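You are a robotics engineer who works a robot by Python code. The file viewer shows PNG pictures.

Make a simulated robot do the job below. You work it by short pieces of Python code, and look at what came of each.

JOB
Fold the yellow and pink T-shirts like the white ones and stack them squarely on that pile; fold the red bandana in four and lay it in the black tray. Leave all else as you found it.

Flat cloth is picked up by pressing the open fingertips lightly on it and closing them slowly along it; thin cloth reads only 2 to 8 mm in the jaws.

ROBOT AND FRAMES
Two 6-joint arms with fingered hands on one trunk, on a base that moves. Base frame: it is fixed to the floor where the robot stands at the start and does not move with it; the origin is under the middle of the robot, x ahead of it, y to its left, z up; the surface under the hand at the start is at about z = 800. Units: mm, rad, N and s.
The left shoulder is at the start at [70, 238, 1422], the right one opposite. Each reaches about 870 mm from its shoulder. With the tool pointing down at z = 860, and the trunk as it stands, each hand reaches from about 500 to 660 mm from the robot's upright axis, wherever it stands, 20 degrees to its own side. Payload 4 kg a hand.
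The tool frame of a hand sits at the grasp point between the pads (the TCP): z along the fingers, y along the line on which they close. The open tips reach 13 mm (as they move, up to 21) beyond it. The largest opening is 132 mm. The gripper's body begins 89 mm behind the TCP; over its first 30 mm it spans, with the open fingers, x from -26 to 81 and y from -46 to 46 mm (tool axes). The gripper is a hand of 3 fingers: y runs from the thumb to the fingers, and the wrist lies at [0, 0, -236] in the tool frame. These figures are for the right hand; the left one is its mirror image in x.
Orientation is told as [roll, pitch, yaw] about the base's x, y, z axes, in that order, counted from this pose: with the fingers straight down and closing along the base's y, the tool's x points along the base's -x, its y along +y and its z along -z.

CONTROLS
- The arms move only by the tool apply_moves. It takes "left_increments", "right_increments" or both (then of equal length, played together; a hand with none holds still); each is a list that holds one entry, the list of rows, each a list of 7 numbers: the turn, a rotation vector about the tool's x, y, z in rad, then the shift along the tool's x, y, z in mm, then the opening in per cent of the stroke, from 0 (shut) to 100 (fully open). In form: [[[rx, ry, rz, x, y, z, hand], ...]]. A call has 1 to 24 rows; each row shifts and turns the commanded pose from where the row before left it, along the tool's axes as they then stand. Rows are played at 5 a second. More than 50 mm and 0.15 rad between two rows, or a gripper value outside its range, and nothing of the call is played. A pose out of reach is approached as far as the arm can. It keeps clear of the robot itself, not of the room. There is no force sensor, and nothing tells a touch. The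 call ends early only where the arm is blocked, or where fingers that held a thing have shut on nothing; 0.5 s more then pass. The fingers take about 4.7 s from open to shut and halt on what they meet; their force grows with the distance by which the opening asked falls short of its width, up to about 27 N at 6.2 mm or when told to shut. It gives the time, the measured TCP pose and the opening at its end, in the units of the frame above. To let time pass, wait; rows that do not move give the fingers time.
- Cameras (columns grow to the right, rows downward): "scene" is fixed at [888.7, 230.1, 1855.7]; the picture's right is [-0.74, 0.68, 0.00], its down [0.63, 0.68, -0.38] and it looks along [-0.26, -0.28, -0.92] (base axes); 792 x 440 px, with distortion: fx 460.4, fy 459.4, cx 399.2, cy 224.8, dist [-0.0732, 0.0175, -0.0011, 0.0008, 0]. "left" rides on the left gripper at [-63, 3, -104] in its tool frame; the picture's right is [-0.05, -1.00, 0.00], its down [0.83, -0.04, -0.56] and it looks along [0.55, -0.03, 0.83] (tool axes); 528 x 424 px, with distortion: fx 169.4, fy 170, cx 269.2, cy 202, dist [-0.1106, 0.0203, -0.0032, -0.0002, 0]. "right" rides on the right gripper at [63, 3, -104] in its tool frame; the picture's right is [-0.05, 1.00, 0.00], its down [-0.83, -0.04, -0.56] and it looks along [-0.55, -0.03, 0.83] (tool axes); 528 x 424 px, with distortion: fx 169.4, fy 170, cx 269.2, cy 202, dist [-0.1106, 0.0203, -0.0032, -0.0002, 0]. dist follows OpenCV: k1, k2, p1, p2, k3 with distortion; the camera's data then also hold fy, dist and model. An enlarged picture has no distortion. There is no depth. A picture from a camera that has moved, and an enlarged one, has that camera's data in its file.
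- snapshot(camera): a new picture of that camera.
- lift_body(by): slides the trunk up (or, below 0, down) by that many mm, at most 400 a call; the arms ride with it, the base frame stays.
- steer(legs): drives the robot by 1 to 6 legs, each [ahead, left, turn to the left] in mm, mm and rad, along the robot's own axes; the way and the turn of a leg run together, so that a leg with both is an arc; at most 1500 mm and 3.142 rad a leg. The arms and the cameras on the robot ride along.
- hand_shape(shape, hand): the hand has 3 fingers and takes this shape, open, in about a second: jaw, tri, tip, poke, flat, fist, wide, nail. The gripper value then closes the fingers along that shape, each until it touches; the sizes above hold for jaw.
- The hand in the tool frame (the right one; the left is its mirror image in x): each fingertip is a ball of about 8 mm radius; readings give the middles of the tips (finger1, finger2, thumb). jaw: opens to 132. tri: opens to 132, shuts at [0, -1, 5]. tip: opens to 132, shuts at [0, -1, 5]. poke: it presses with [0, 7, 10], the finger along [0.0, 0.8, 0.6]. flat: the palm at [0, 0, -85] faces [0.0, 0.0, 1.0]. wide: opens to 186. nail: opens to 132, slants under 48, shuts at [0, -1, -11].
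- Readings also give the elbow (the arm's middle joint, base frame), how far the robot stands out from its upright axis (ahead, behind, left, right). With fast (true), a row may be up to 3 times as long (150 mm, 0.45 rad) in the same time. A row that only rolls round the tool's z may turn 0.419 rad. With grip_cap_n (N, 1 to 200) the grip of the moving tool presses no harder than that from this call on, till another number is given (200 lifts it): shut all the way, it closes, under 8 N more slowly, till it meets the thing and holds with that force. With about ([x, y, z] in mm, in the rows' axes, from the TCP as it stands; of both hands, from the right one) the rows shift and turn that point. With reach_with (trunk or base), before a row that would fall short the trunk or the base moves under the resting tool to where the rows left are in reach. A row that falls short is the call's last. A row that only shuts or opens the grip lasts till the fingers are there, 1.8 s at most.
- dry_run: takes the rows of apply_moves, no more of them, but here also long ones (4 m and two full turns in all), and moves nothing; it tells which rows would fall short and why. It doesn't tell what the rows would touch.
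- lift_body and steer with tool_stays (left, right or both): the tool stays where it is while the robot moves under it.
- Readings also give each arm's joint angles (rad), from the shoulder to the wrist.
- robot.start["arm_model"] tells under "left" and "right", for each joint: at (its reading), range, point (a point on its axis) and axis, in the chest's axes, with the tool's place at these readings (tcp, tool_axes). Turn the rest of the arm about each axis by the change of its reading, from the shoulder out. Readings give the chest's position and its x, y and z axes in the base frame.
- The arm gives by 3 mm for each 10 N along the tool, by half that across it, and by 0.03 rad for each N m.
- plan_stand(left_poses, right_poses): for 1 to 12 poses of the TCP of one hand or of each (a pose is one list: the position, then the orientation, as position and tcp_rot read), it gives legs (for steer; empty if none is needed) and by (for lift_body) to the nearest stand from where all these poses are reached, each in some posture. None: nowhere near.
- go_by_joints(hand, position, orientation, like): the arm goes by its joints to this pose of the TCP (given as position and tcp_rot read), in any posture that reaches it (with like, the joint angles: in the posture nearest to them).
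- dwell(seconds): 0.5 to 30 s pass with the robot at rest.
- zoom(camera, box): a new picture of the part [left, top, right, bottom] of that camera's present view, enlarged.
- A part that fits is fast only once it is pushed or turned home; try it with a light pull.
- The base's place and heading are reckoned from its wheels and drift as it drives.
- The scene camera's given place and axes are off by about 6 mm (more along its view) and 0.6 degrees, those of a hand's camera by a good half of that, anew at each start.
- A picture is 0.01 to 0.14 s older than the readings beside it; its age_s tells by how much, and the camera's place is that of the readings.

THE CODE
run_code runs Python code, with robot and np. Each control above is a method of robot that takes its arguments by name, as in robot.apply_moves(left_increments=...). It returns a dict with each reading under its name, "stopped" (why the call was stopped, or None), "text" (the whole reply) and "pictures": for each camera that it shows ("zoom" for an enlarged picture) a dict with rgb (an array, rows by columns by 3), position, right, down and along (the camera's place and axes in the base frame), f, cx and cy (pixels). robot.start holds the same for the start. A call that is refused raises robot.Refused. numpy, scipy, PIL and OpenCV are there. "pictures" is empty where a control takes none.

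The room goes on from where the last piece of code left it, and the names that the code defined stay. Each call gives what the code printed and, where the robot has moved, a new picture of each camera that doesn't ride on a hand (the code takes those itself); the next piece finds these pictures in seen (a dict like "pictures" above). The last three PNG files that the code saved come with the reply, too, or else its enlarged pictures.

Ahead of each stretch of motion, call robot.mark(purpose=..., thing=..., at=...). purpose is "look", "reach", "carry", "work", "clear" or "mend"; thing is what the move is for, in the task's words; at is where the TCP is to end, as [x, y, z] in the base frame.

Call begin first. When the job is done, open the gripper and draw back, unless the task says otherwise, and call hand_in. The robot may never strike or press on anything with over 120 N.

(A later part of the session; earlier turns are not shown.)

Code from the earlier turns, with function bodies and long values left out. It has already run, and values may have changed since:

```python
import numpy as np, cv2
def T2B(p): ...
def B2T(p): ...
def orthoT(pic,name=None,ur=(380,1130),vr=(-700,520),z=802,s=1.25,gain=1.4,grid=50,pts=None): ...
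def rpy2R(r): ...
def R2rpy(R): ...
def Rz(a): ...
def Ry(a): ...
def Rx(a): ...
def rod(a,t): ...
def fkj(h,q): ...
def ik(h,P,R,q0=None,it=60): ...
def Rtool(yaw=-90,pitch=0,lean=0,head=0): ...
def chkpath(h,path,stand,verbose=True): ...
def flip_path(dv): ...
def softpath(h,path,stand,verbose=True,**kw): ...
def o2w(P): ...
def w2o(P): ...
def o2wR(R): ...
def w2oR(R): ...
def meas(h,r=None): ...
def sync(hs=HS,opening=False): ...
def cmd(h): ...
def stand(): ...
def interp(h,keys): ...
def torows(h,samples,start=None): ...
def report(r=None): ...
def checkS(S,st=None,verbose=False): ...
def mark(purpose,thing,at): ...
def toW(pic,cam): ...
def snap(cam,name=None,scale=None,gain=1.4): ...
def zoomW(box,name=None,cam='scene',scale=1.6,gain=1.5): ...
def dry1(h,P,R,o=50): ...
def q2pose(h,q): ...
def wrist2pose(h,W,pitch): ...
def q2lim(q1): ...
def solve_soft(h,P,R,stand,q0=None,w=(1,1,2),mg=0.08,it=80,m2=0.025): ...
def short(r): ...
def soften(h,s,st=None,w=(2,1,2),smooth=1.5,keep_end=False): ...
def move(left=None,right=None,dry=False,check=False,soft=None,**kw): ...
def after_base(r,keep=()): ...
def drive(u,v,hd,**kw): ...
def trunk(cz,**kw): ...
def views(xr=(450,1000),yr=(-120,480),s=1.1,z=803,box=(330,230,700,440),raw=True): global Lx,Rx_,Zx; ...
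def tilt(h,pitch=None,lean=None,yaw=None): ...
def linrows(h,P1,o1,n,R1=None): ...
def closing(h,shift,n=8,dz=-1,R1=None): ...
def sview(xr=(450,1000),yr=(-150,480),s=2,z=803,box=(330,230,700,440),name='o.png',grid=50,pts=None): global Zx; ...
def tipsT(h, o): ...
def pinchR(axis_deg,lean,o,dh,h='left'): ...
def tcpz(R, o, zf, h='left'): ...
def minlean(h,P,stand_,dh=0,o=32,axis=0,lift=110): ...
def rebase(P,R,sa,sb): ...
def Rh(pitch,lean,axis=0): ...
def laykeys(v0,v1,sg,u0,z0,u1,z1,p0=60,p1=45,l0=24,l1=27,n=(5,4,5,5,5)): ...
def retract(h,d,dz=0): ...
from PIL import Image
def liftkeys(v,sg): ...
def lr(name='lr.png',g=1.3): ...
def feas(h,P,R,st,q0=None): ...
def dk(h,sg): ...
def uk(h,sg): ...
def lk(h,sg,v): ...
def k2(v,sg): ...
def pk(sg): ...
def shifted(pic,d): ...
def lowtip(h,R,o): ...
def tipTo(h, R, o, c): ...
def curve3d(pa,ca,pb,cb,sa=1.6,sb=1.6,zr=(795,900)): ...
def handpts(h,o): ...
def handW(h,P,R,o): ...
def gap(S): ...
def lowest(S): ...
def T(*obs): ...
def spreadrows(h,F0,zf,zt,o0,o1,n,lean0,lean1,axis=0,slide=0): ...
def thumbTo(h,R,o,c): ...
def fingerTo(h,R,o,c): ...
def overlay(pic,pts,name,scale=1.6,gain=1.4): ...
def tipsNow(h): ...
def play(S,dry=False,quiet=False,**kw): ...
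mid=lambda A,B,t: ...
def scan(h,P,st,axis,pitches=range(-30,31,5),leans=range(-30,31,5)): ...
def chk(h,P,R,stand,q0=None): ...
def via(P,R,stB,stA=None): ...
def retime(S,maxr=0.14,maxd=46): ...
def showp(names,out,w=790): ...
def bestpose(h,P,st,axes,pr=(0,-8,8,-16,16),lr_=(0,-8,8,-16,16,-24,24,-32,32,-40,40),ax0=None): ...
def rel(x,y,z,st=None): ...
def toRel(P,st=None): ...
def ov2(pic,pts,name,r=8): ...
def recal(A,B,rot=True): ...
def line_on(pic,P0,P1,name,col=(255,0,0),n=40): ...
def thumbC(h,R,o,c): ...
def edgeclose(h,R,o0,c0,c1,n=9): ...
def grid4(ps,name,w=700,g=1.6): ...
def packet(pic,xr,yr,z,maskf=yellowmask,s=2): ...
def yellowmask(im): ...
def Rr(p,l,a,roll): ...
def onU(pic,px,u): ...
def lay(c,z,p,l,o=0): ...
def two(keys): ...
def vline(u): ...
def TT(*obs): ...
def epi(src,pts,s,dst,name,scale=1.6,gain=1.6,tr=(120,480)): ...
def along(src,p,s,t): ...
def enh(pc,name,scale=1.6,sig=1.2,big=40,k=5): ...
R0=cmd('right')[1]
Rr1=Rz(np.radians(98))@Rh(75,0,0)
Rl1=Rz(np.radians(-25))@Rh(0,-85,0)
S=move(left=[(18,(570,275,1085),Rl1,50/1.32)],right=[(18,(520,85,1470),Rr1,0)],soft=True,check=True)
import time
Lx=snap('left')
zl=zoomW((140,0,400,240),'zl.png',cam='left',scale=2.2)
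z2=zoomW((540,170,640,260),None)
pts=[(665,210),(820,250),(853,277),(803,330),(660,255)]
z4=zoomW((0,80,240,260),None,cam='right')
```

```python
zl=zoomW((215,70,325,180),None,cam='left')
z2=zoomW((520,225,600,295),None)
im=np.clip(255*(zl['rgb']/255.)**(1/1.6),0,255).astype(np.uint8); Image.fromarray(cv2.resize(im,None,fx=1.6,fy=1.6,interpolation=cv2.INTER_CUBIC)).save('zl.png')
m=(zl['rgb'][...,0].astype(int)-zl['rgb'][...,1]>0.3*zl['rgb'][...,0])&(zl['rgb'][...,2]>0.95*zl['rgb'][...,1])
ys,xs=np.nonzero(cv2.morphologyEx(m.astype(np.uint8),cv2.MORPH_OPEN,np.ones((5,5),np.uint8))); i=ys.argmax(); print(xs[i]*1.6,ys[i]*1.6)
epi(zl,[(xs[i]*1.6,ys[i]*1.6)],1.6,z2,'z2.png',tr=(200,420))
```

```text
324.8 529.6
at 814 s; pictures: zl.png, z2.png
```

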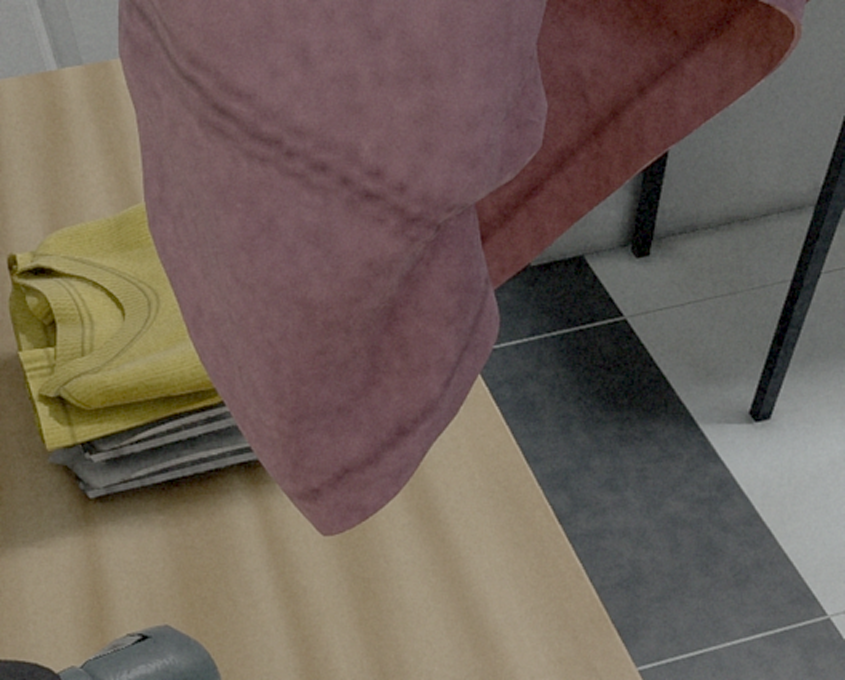

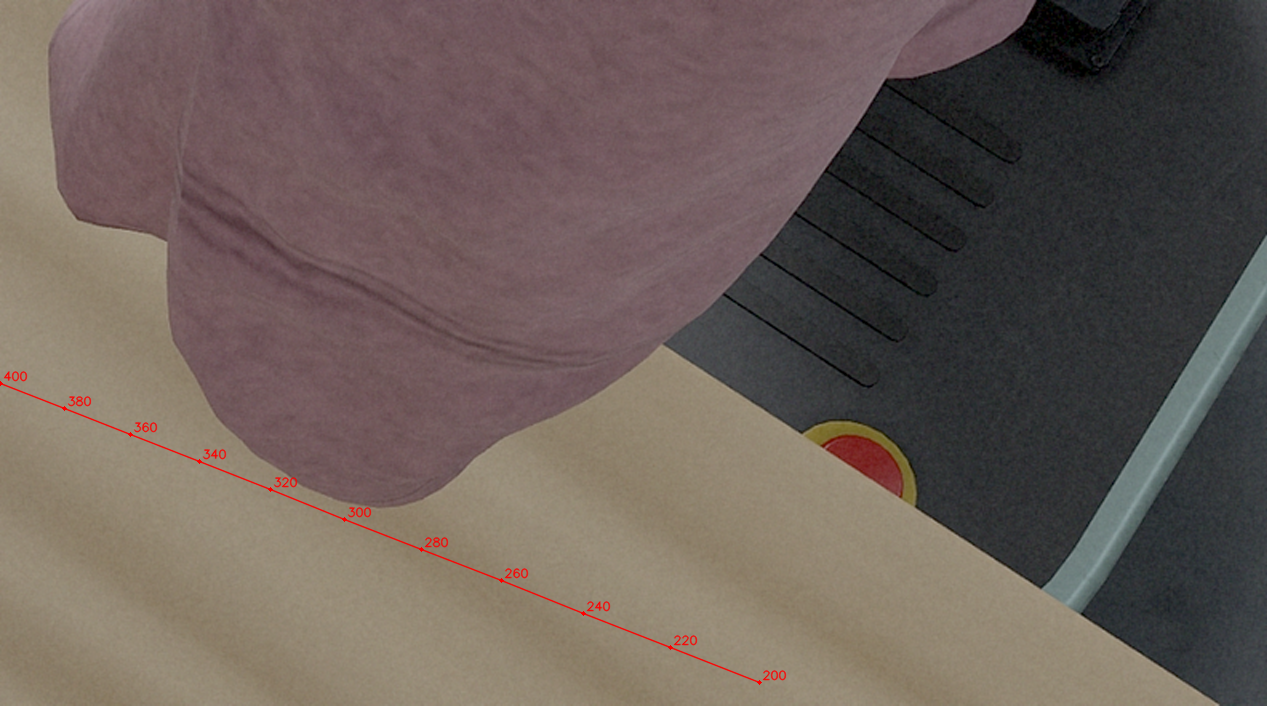

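```python
tip=along(zl,(328,534),1.6,297); print(np.round(tip))
Rl2=Rz(np.radians(12))@Rh(0,-68,0)
Pg=tip+[0,0,24]; print(feas('left',Pg,Rl2,stand()),np.round(Rl2[:,2],2))
mark('reach','pink T-shirt',Pg)
S=move(left=[(9,Pg-45*Rl2[:,2],Rl2,60/1.32)],soft=True,check=True); play(S)
Lx=snap('left'); zl=zoomW((160,60,380,280),'zl.png',cam='left',scale=2)
overlay(zl,list(Pg+tipsT('left',60)@Rl2.T)+[Pg],'zl.png',scale=2)
z2=zoomW((510,220,630,320),None); overlay(z2,list(tipsNow('left'))+[Pg],'z2.png')
```

```text
[556. 126. 980.]
False [ 0.19 -0.91 -0.37]
left rows 9 max step 18.8 0.079 max dq 0.12 margin (np.float64(0.06), 8, [0.33, -0.1, 0.0, 1.08, 1.12, -1.26, -0.06])
l [ 545.6  165.7 1021.6] err [-1.2 -1.2  0.7] rot [-0.  0. -0.] open 59.1 tips [[-11.7, 36.4, 6.5], [12.2, 37.2, 4.6], [0.2, -38.8, 4.6]]
r [ 519.8   83.1 1470.4] err [-0.2 -1.9  0.4] rot [ 0. -0. -0.] open 4.3 tips [[11.5, 7.1, 2.9], [-12.2, 7.0, 3.3], [0.2, -4.3, 1.0]]
stand [  -6.8  198.4   -0.6 1481.8] t 816.8 stopped None
at 817 s; pictures: scene, zl.png, z2.png
```

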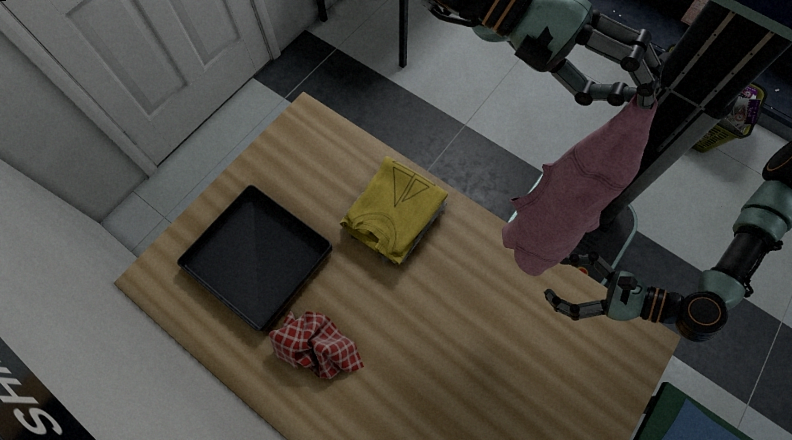

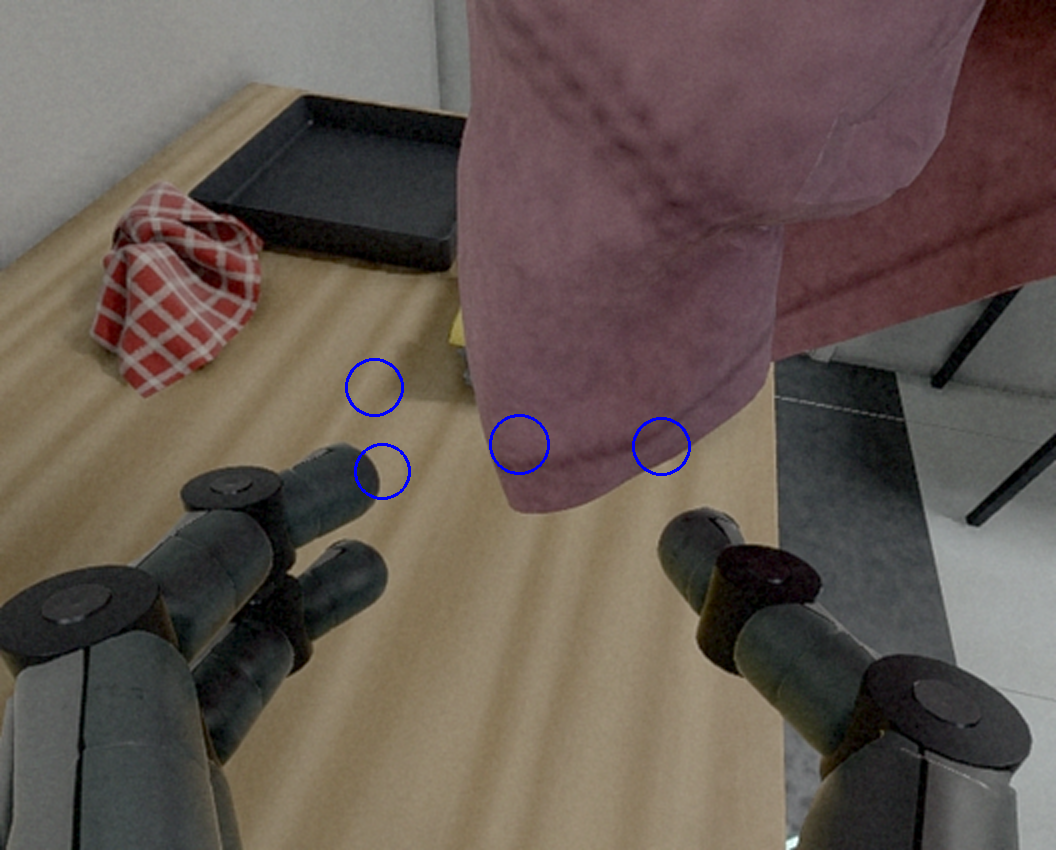

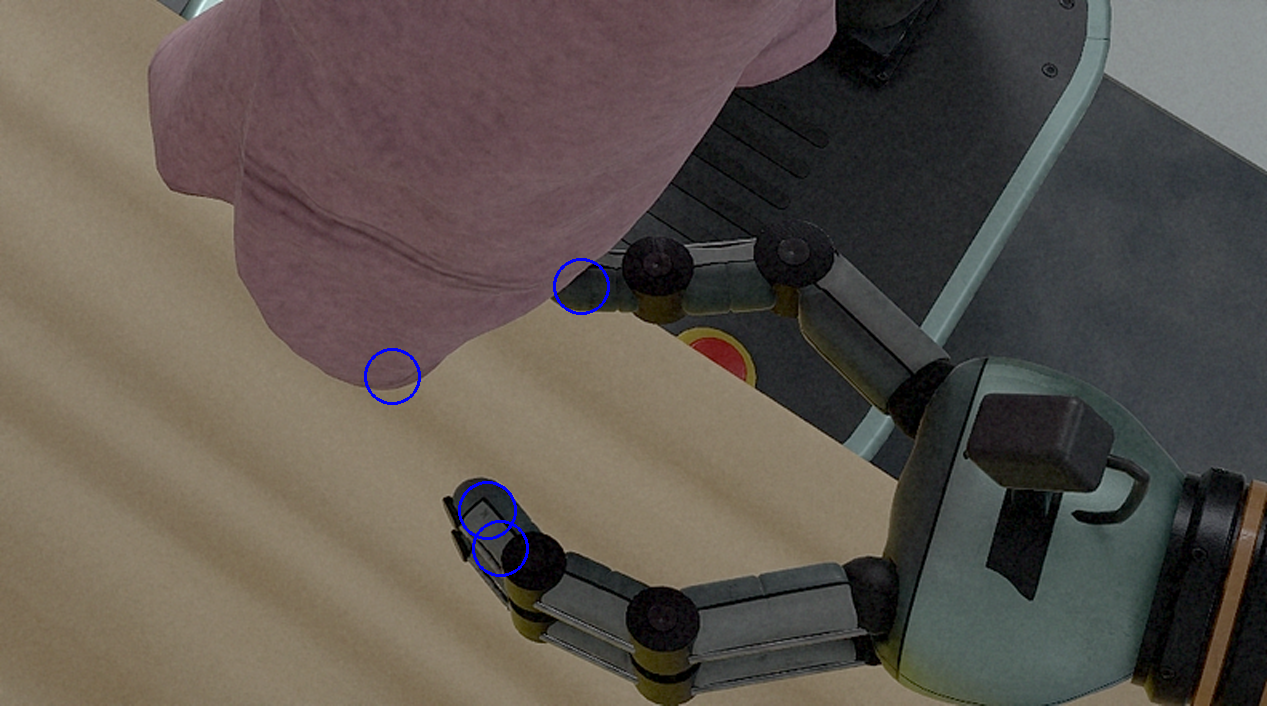

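```python
Pg2=np.array([556,112,1002.])
S=move(left=[(5,Pg2,Rl2,60/1.32),(11,Pg2,Rl2,0),(2,None,None,0)],soft=True,check=True); play(S)
Lx=snap('left'); zl=zoomW((160,60,380,280),'zl.png',cam='left',scale=2)
z2=zoomW((510,220,630,320),'z2.png')
```

```text
left rows 18 max step 16.2 0.026 max dq 0.11 margin (np.float64(0.03), 3, [0.47, -0.16, 0.0, 0.72, 1.24, -1.18, -0.28])
l [ 555.1  111.1 1002.2] err [-0.9 -0.9  0.2] rot [ 0. -0.  0.] open 5.1 tips [[-12.2, 9.3, 4.2], [11.8, 2.0, 1.1], [-0.4, -1.0, -1.0]]
r [ 520.1   83.  1470. ] err [ 0.1 -2.   0. ] rot [ 0. -0. -0.] open 4.3 tips [[11.5, 7.1, 2.9], [-12.2, 7.0, 3.3], [0.6, -3.6, -0.1]]
stand [  -6.7  198.4   -0.6 1481.8] t 821.6 stopped None
at 822 s; pictures: scene, zl.png, z2.png
```

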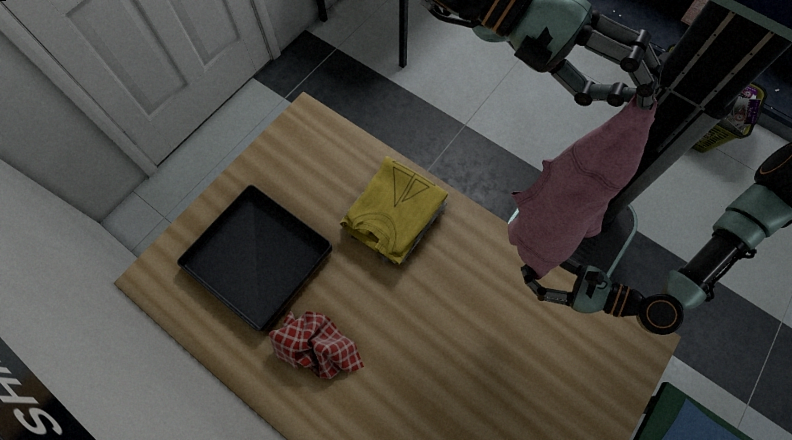

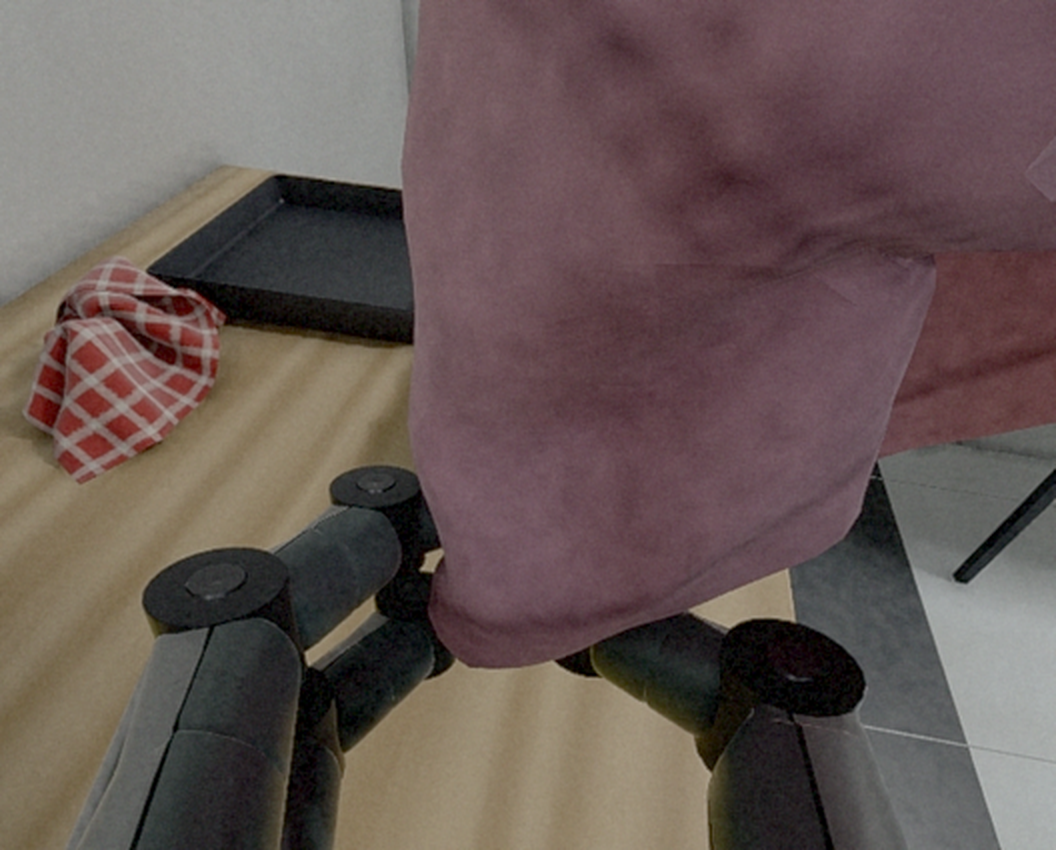

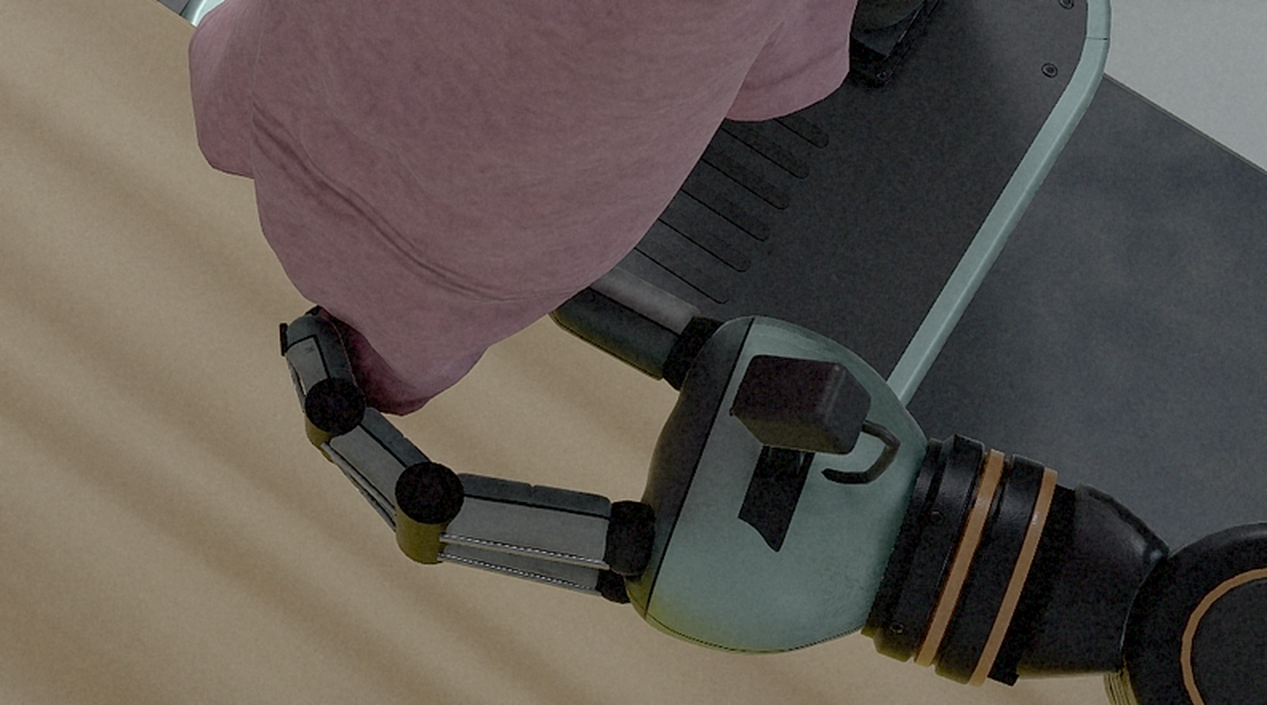

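```python
mark('work','pink T-shirt',(480,410,1230))
S=move(left=[(7,(615,235,1085),Rh(15,-60,5),0),(7,(570,370,1185),Rh(32,-42,0),0),(6,(490,412,1235),Rh(40,-32,0),0)],
       right=[(7,(515,50,1420),Rz(np.radians(85))@Rh(68,3,0),0),(7,(500,15,1310),Rz(np.radians(62))@Rh(55,6,0),0),(6,(490,2,1235),Rz(np.radians(45))@Rh(45,8,0),0)],soft=True,check=True)
print(gap(S),[round(np.linalg.norm(a[0]-b[0])) for a,b in zip(S['left'],S['right'])])
play(S); time.sleep(2)
Lx=snap('left');Rx_=snap('right');lr(); Zx=zoomW((440,60,792,440),'z1.png')
```

```text
left rows 20 max step 27.9 0.066 max dq 0.11 margin (np.float64(0.04), 0, [0.5, -0.15, 0.0, 0.69, 1.25, -1.19, -0.3])
right rows 20 max step 18.6 0.067 max dq 0.06 margin (np.float64(0.13), 0, [0.89, 0.27, 0.0, 1.52, 1.76, -1.88, -0.75])
[346, 337, 327, 318, 311, 307, 305, 303, 305, 309, 314, 321, 330, 338, 345, 348, 352, 356, 361, 365] [461, 450, 437, 425, 414, 404, 396, 387, 380, 375, 374, 375, 379, 383, 386, 390, 395, 400, 406, 410]
l [ 489.7  411.5 1235.6] err [-0.3 -0.5  0.6] rot [-0. -0. -0.] open 4.6 tips [[-12.2, 9.3, 4.2], [11.8, 2.0, 1.1], [0.0, 0.5, -1.2]]
r [ 490.4    0.6 1234.9] err [ 0.4 -1.4 -0.1] rot [ 0. -0. -0.] open 4.3 tips [[11.5, 7.1, 2.9], [-12.2, 7.0, 3.3], [0.6, -3.6, -0.1]]
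stand [  -6.7  198.4   -0.6 1481.8] t 826.7 stopped None
at 830 s; pictures: scene, lr.png, z1.png
```

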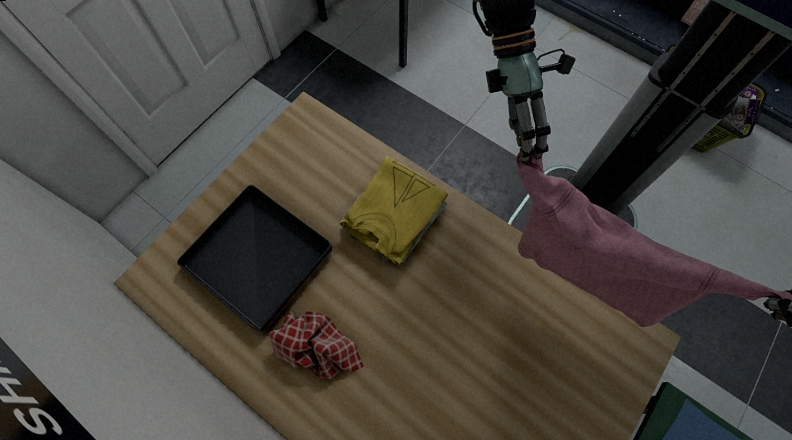

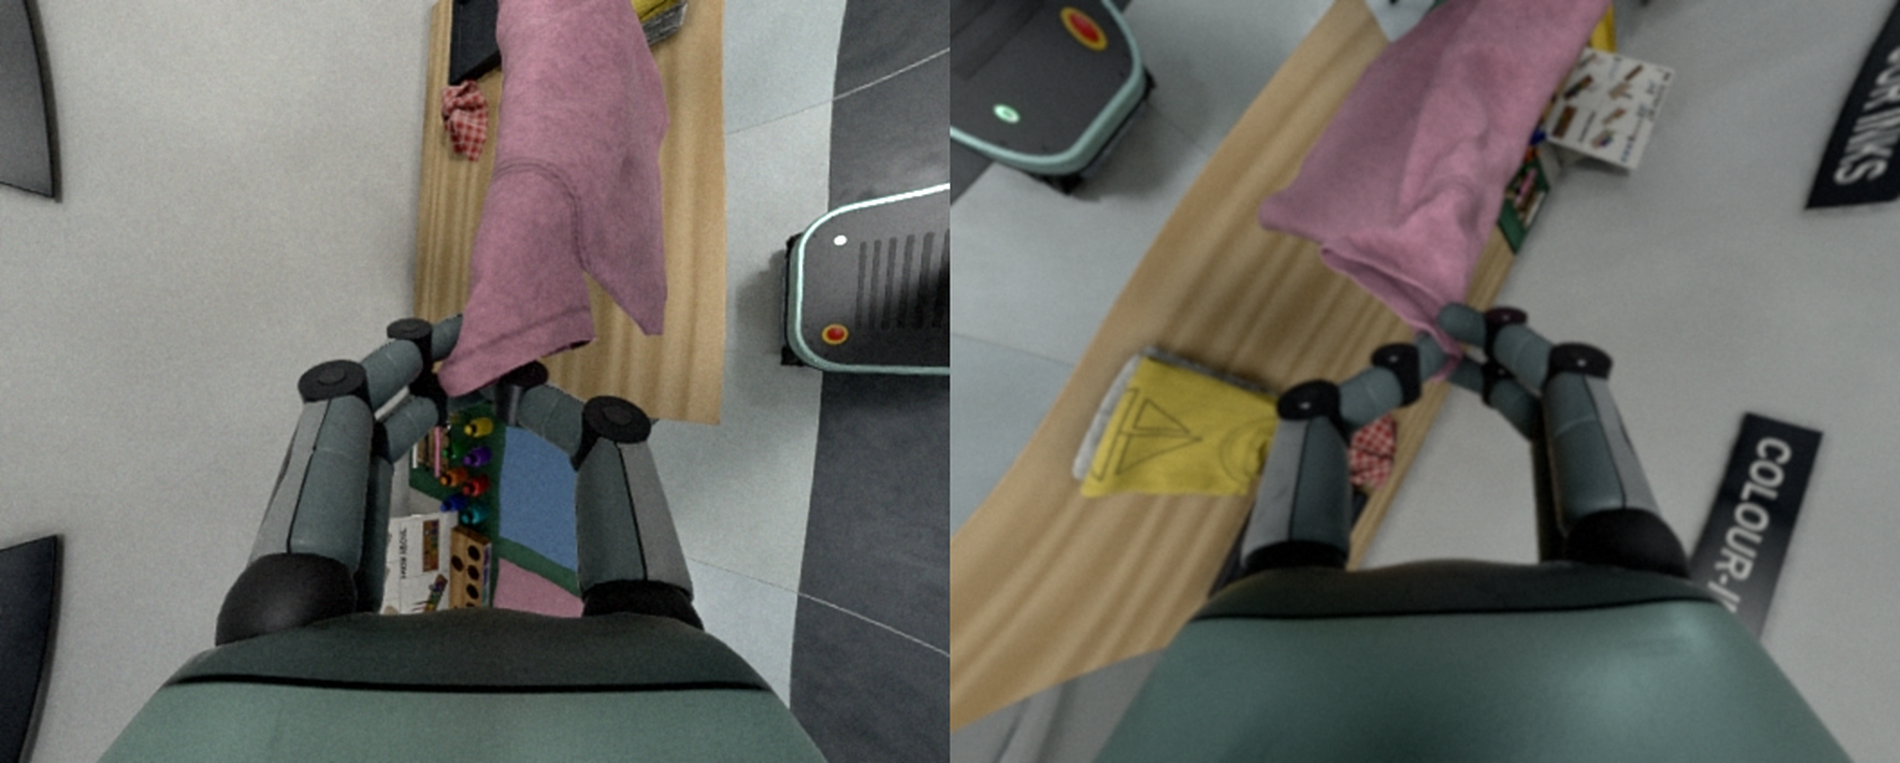

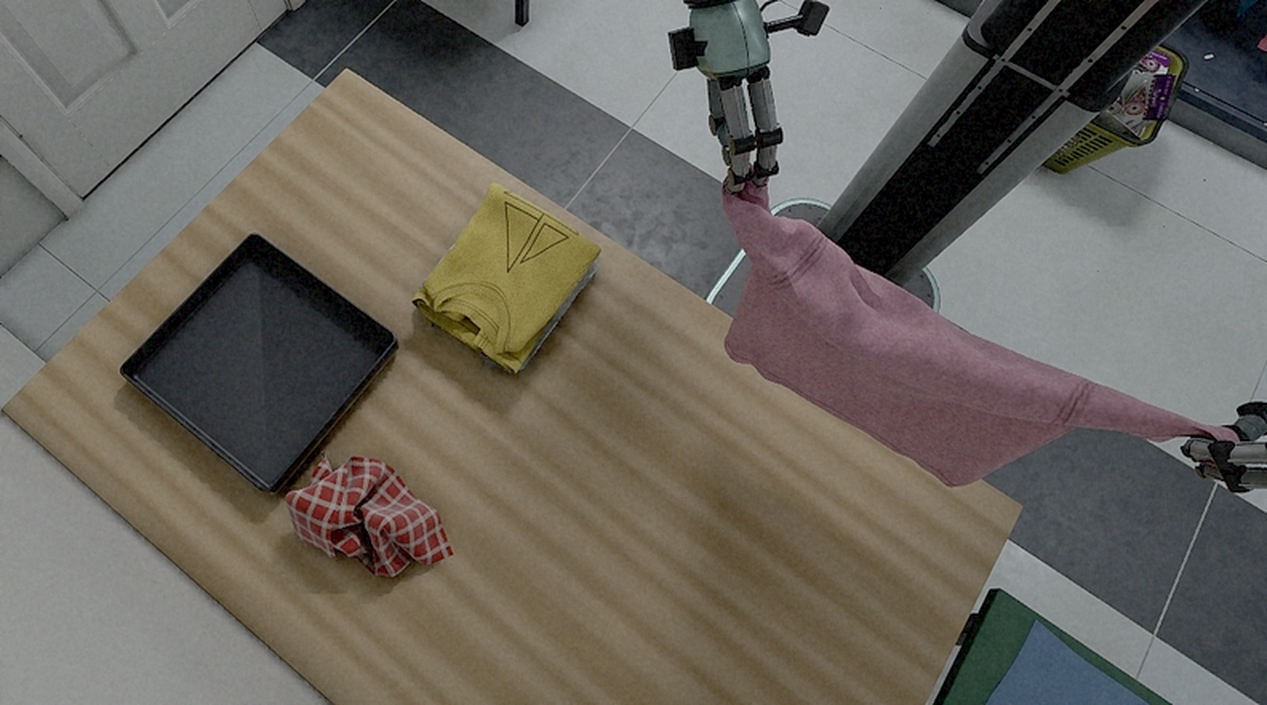

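```python
z2=zoomW((500,130,740,340),'z2.png',gain=1.7)
z4=zoomW((130,0,400,240),'z4.png',cam='right',scale=2,gain=1.5)
z3=zoomW((230,0,420,230),'z3.png',cam='left',scale=2,gain=1.5)
TT((Zx,(726,350),1.6),(Rx_,(312,212),1.8))
TT((Zx,(952,486),1.6),(Lx,(660,333),1.8))
```

```text
[480.  82. 888.] [[4.1, 0.8], [-0.9, 3.7]]
[475. 375. 899.] [[-0.1, -0.2], [-0.1, 0.1]]
at 833 s; pictures: z2.png, z4.png, z3.png
```

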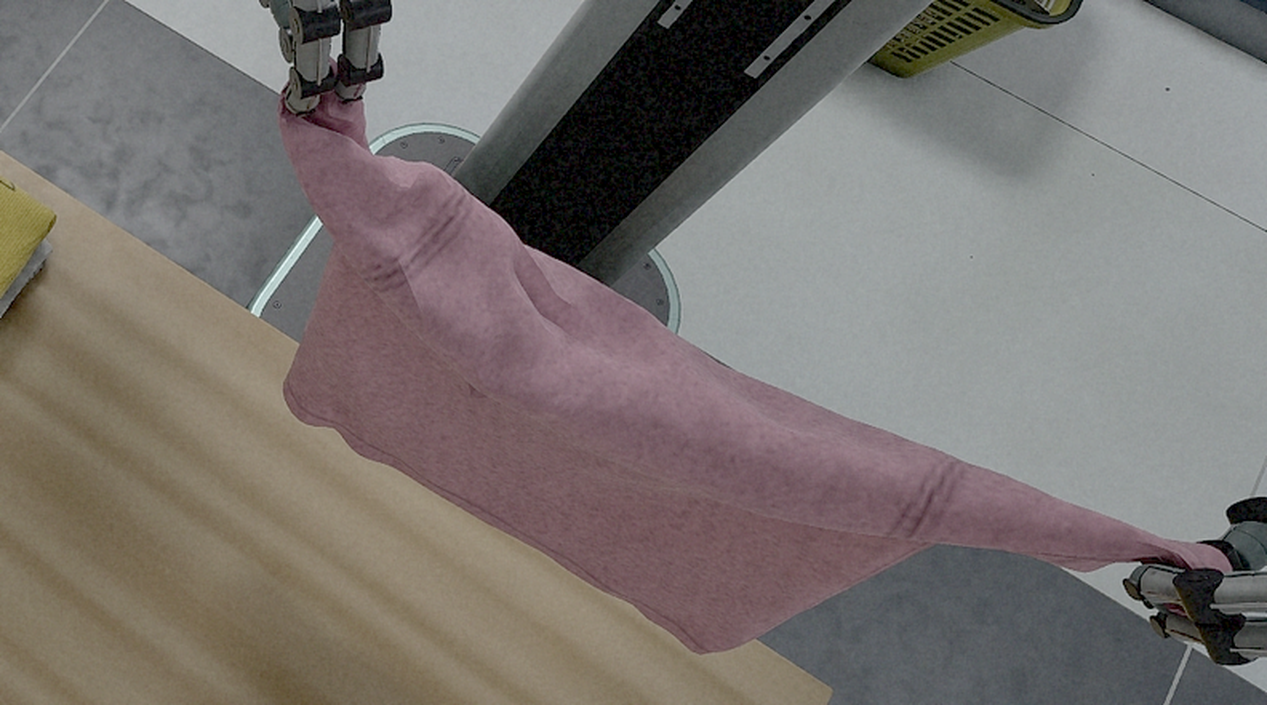

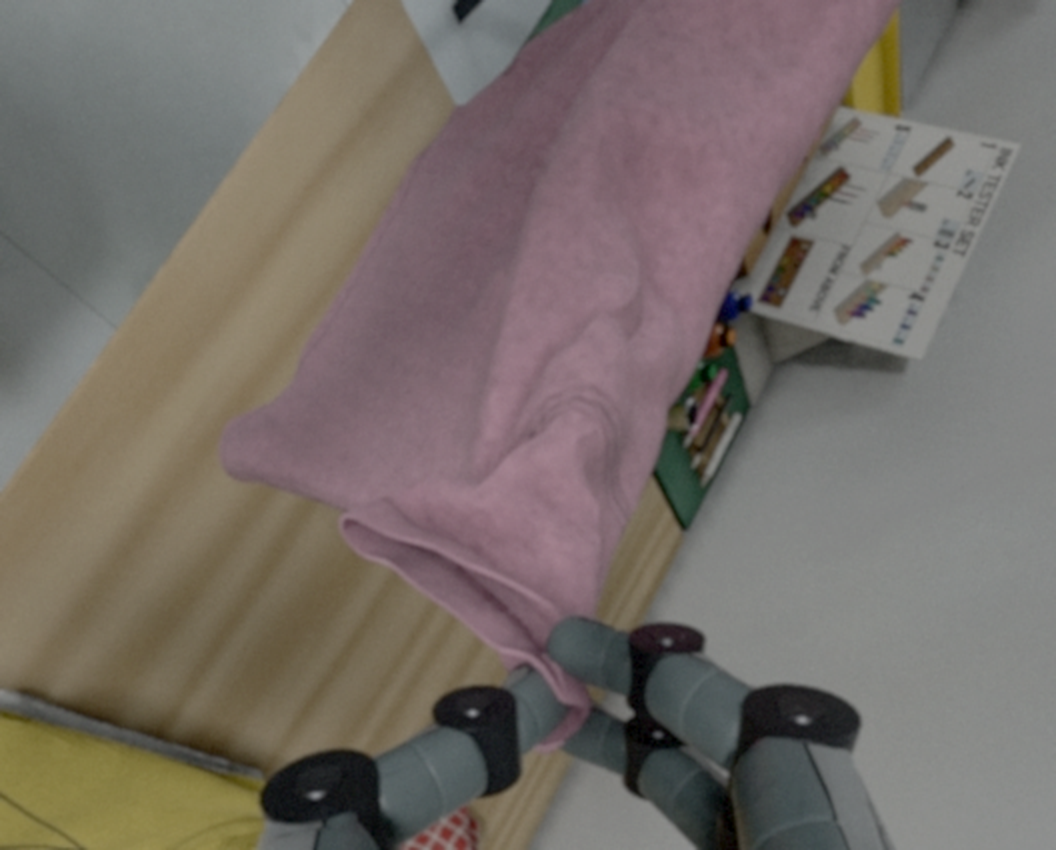

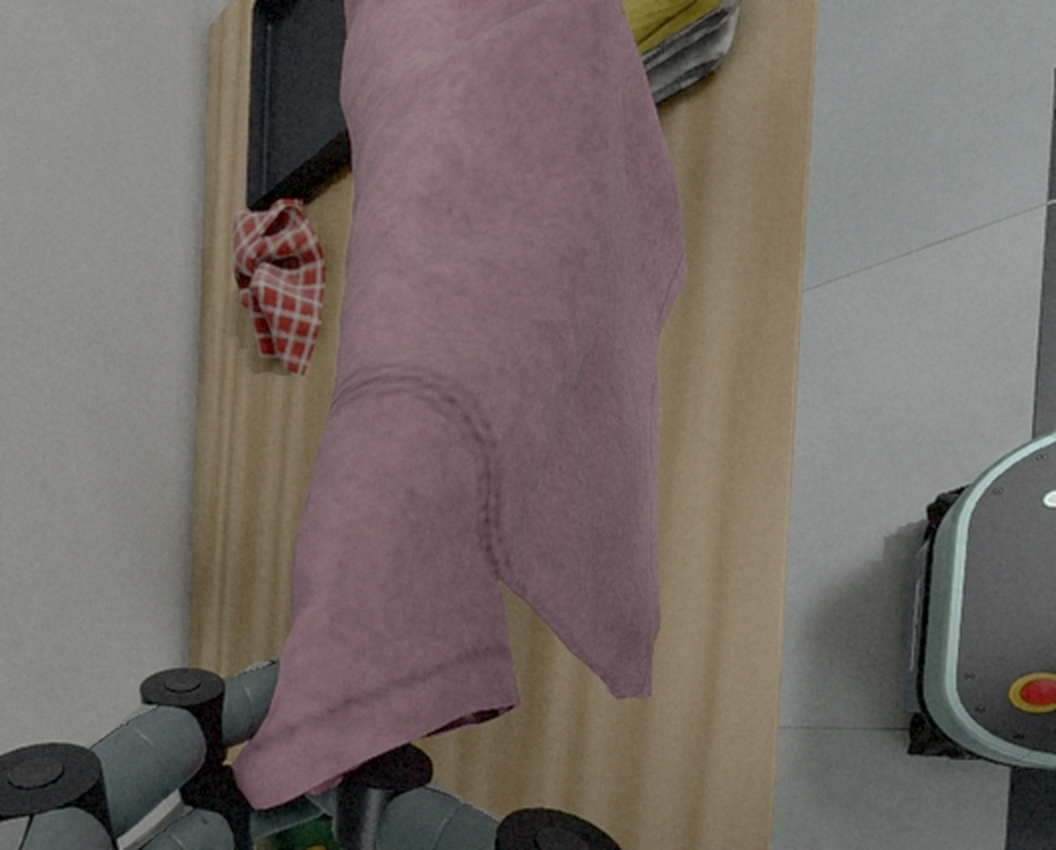

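```python
mark('work','pink T-shirt',(680,435,930))
Rr2=Rz(np.radians(35))@Rh(45,12,0)
S=move(left=[(5,(482,438,1150),Rh(38,-30,0),0),(5,(570,438,1060),Rh(36,-25,0),0),(6,(672,430,945),Rh(42,-18,0),0)],
       right=[(5,(482,28,1150),Rz(np.radians(42))@Rh(42,10,0),0),(5,(570,24,1062),Rr2,0),(6,(655,15,975),Rr2,0)],soft=True,check=True)
play(S)
views(xr=(380,860),yr=(-120,480),s=1.05,z=803,box=(400,180,760,440)); lr()
```

```text
left rows 16 max step 31.2 0.035 max dq 0.14 margin (np.float64(0.27), 0, [-0.01, 0.83, 0.0, 2.24, 1.13, -1.16, 0.33])
right rows 16 max step 29.0 0.032 max dq 0.14 margin (np.float64(0.32), 13, [0.43, 0.14, 0.0, 1.07, 0.86, -1.11, -0.98])
l [671.4 429.5 945.9] err [-0.6 -0.5  0.9] rot [ 0.01 -0.    0.  ] open 4.3 tips [[-12.2, 9.3, 4.2], [11.8, 2.0, 1.1], [0.0, 0.5, -1.2]]
r [655.8  13.5 974.2] err [ 0.8 -1.5 -0.8] rot [-0. -0.  0.] open 4.1 tips [[11.5, 7.1, 2.9], [-12.2, 7.0, 3.3], [0.6, -3.6, -0.1]]
stand [  -6.7  198.4   -0.6 1481.8] t 837.2 stopped None
at 838 s; pictures: scene, z1.png, o.png, lr.png
```

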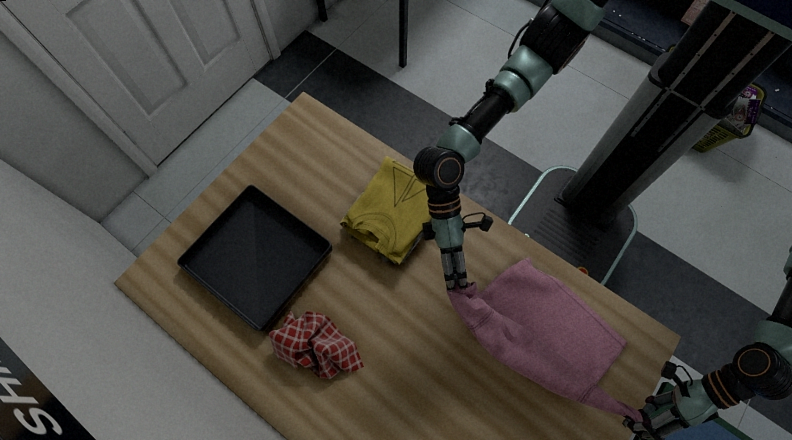

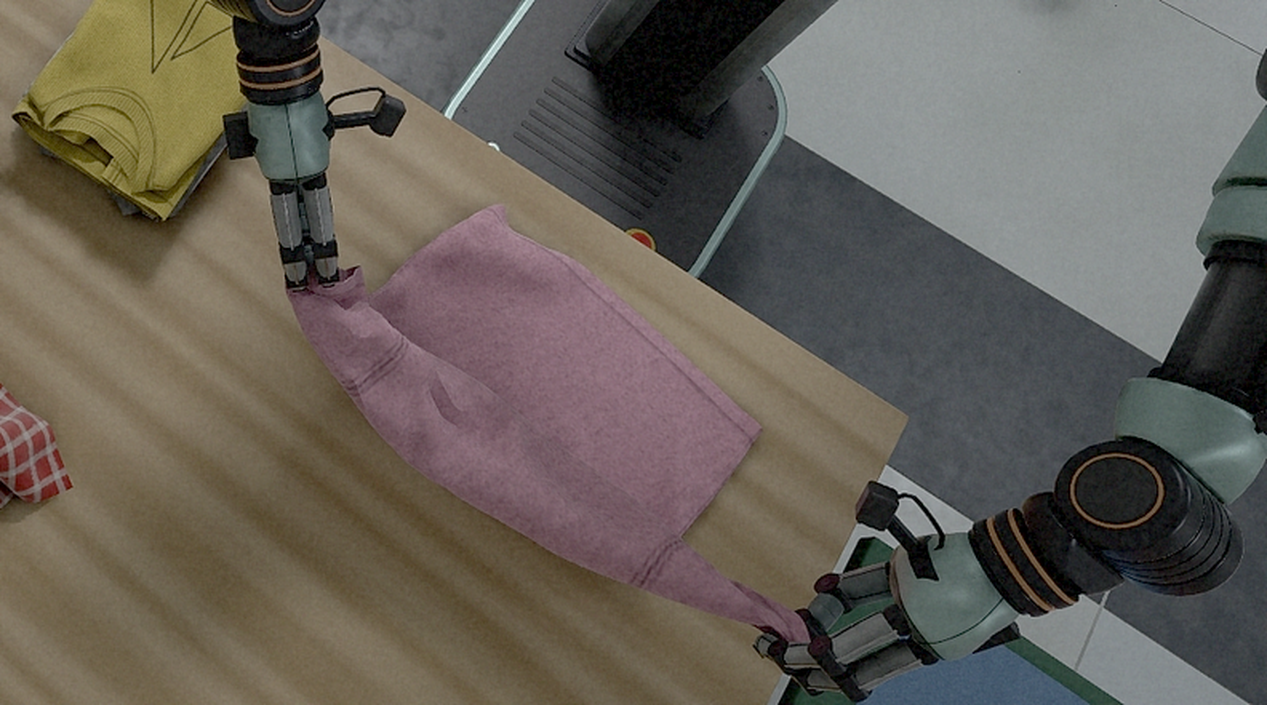

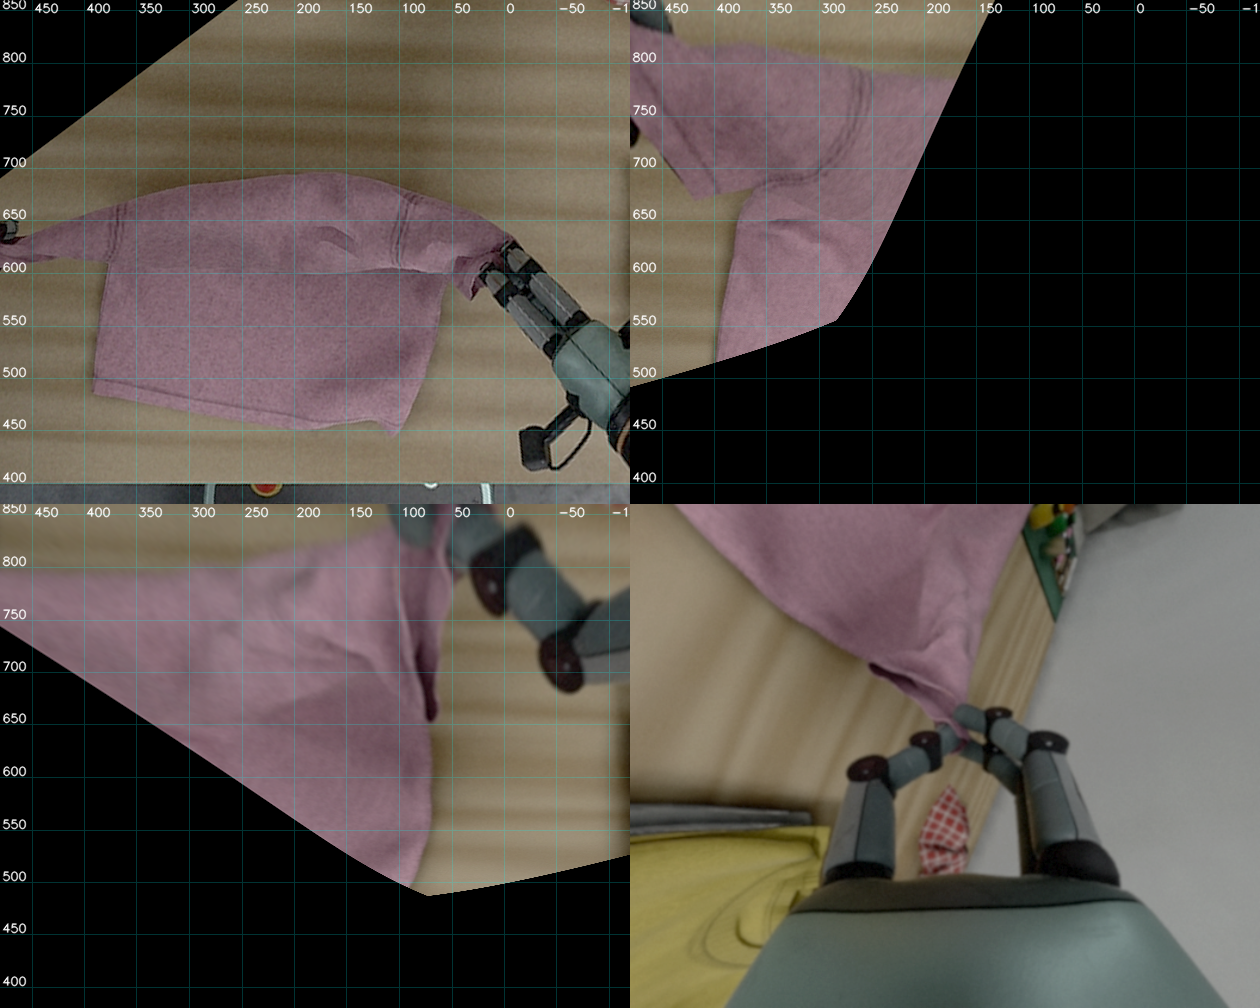

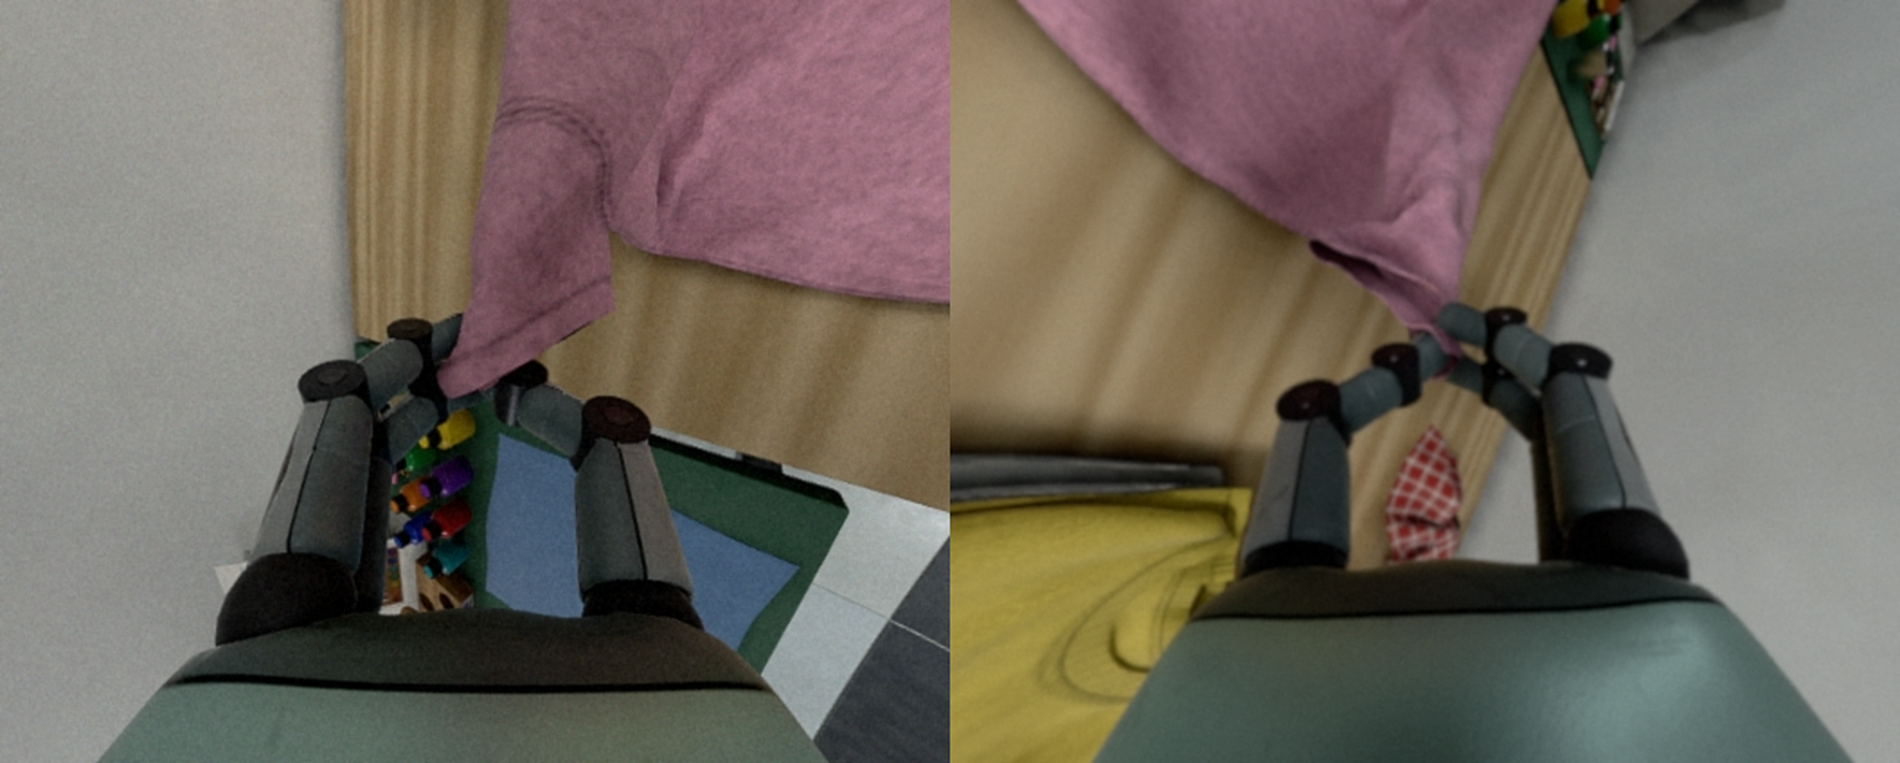

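```python
z2=zoomW((495,240,565,300),'z2.png',gain=1.7)
S=move(left=[(3,(672,432,905),Rh(40,-16,0),0),(5,(668,442,900),Rh(38,-16,0),30/1.32),(3,(640,455,950),Rh(32,-20,0),40/1.32)],
       right=[(8,(650,5,975),Rr2,0),(3,None,None,0)],soft=True,check=True)
mark('clear','pink T-shirt',(640,455,950)); play(S)
Zx=zoomW((400,180,760,440),'z1.png'); Lx=snap('left','l.png')
```

```text
left rows 11 max step 26.7 0.055 max dq 0.16 margin (np.float64(0.3), 1, [0.46, 0.12, 0.0, 0.79, 0.69, -0.66, -0.54])
right rows 11 max step 2.0 0.0 max dq 0.0 margin (np.float64(0.33), 0, [0.53, 0.14, 0.0, 0.86, 0.9, -1.04, -1.09])
l [639.2 454.1 950.1] err [-0.8 -0.9  0.1] rot [-0.  0.  0.] open 39.7 tips [[-11.8, 28.2, 4.7], [11.8, 28.2, 5.7], [0.7, -28.6, 4.0]]
r [650.6   3.9 974.7] err [ 0.6 -1.1 -0.3] rot [-0. -0.  0.] open 4.1 tips [[11.5, 7.1, 2.9], [-12.2, 7.0, 3.3], [0.6, -3.6, -0.1]]
stand [  -6.7  198.4   -0.6 1481.8] t 843.1 stopped None
at 844 s; pictures: scene, z2.png, z1.png, l.png
```

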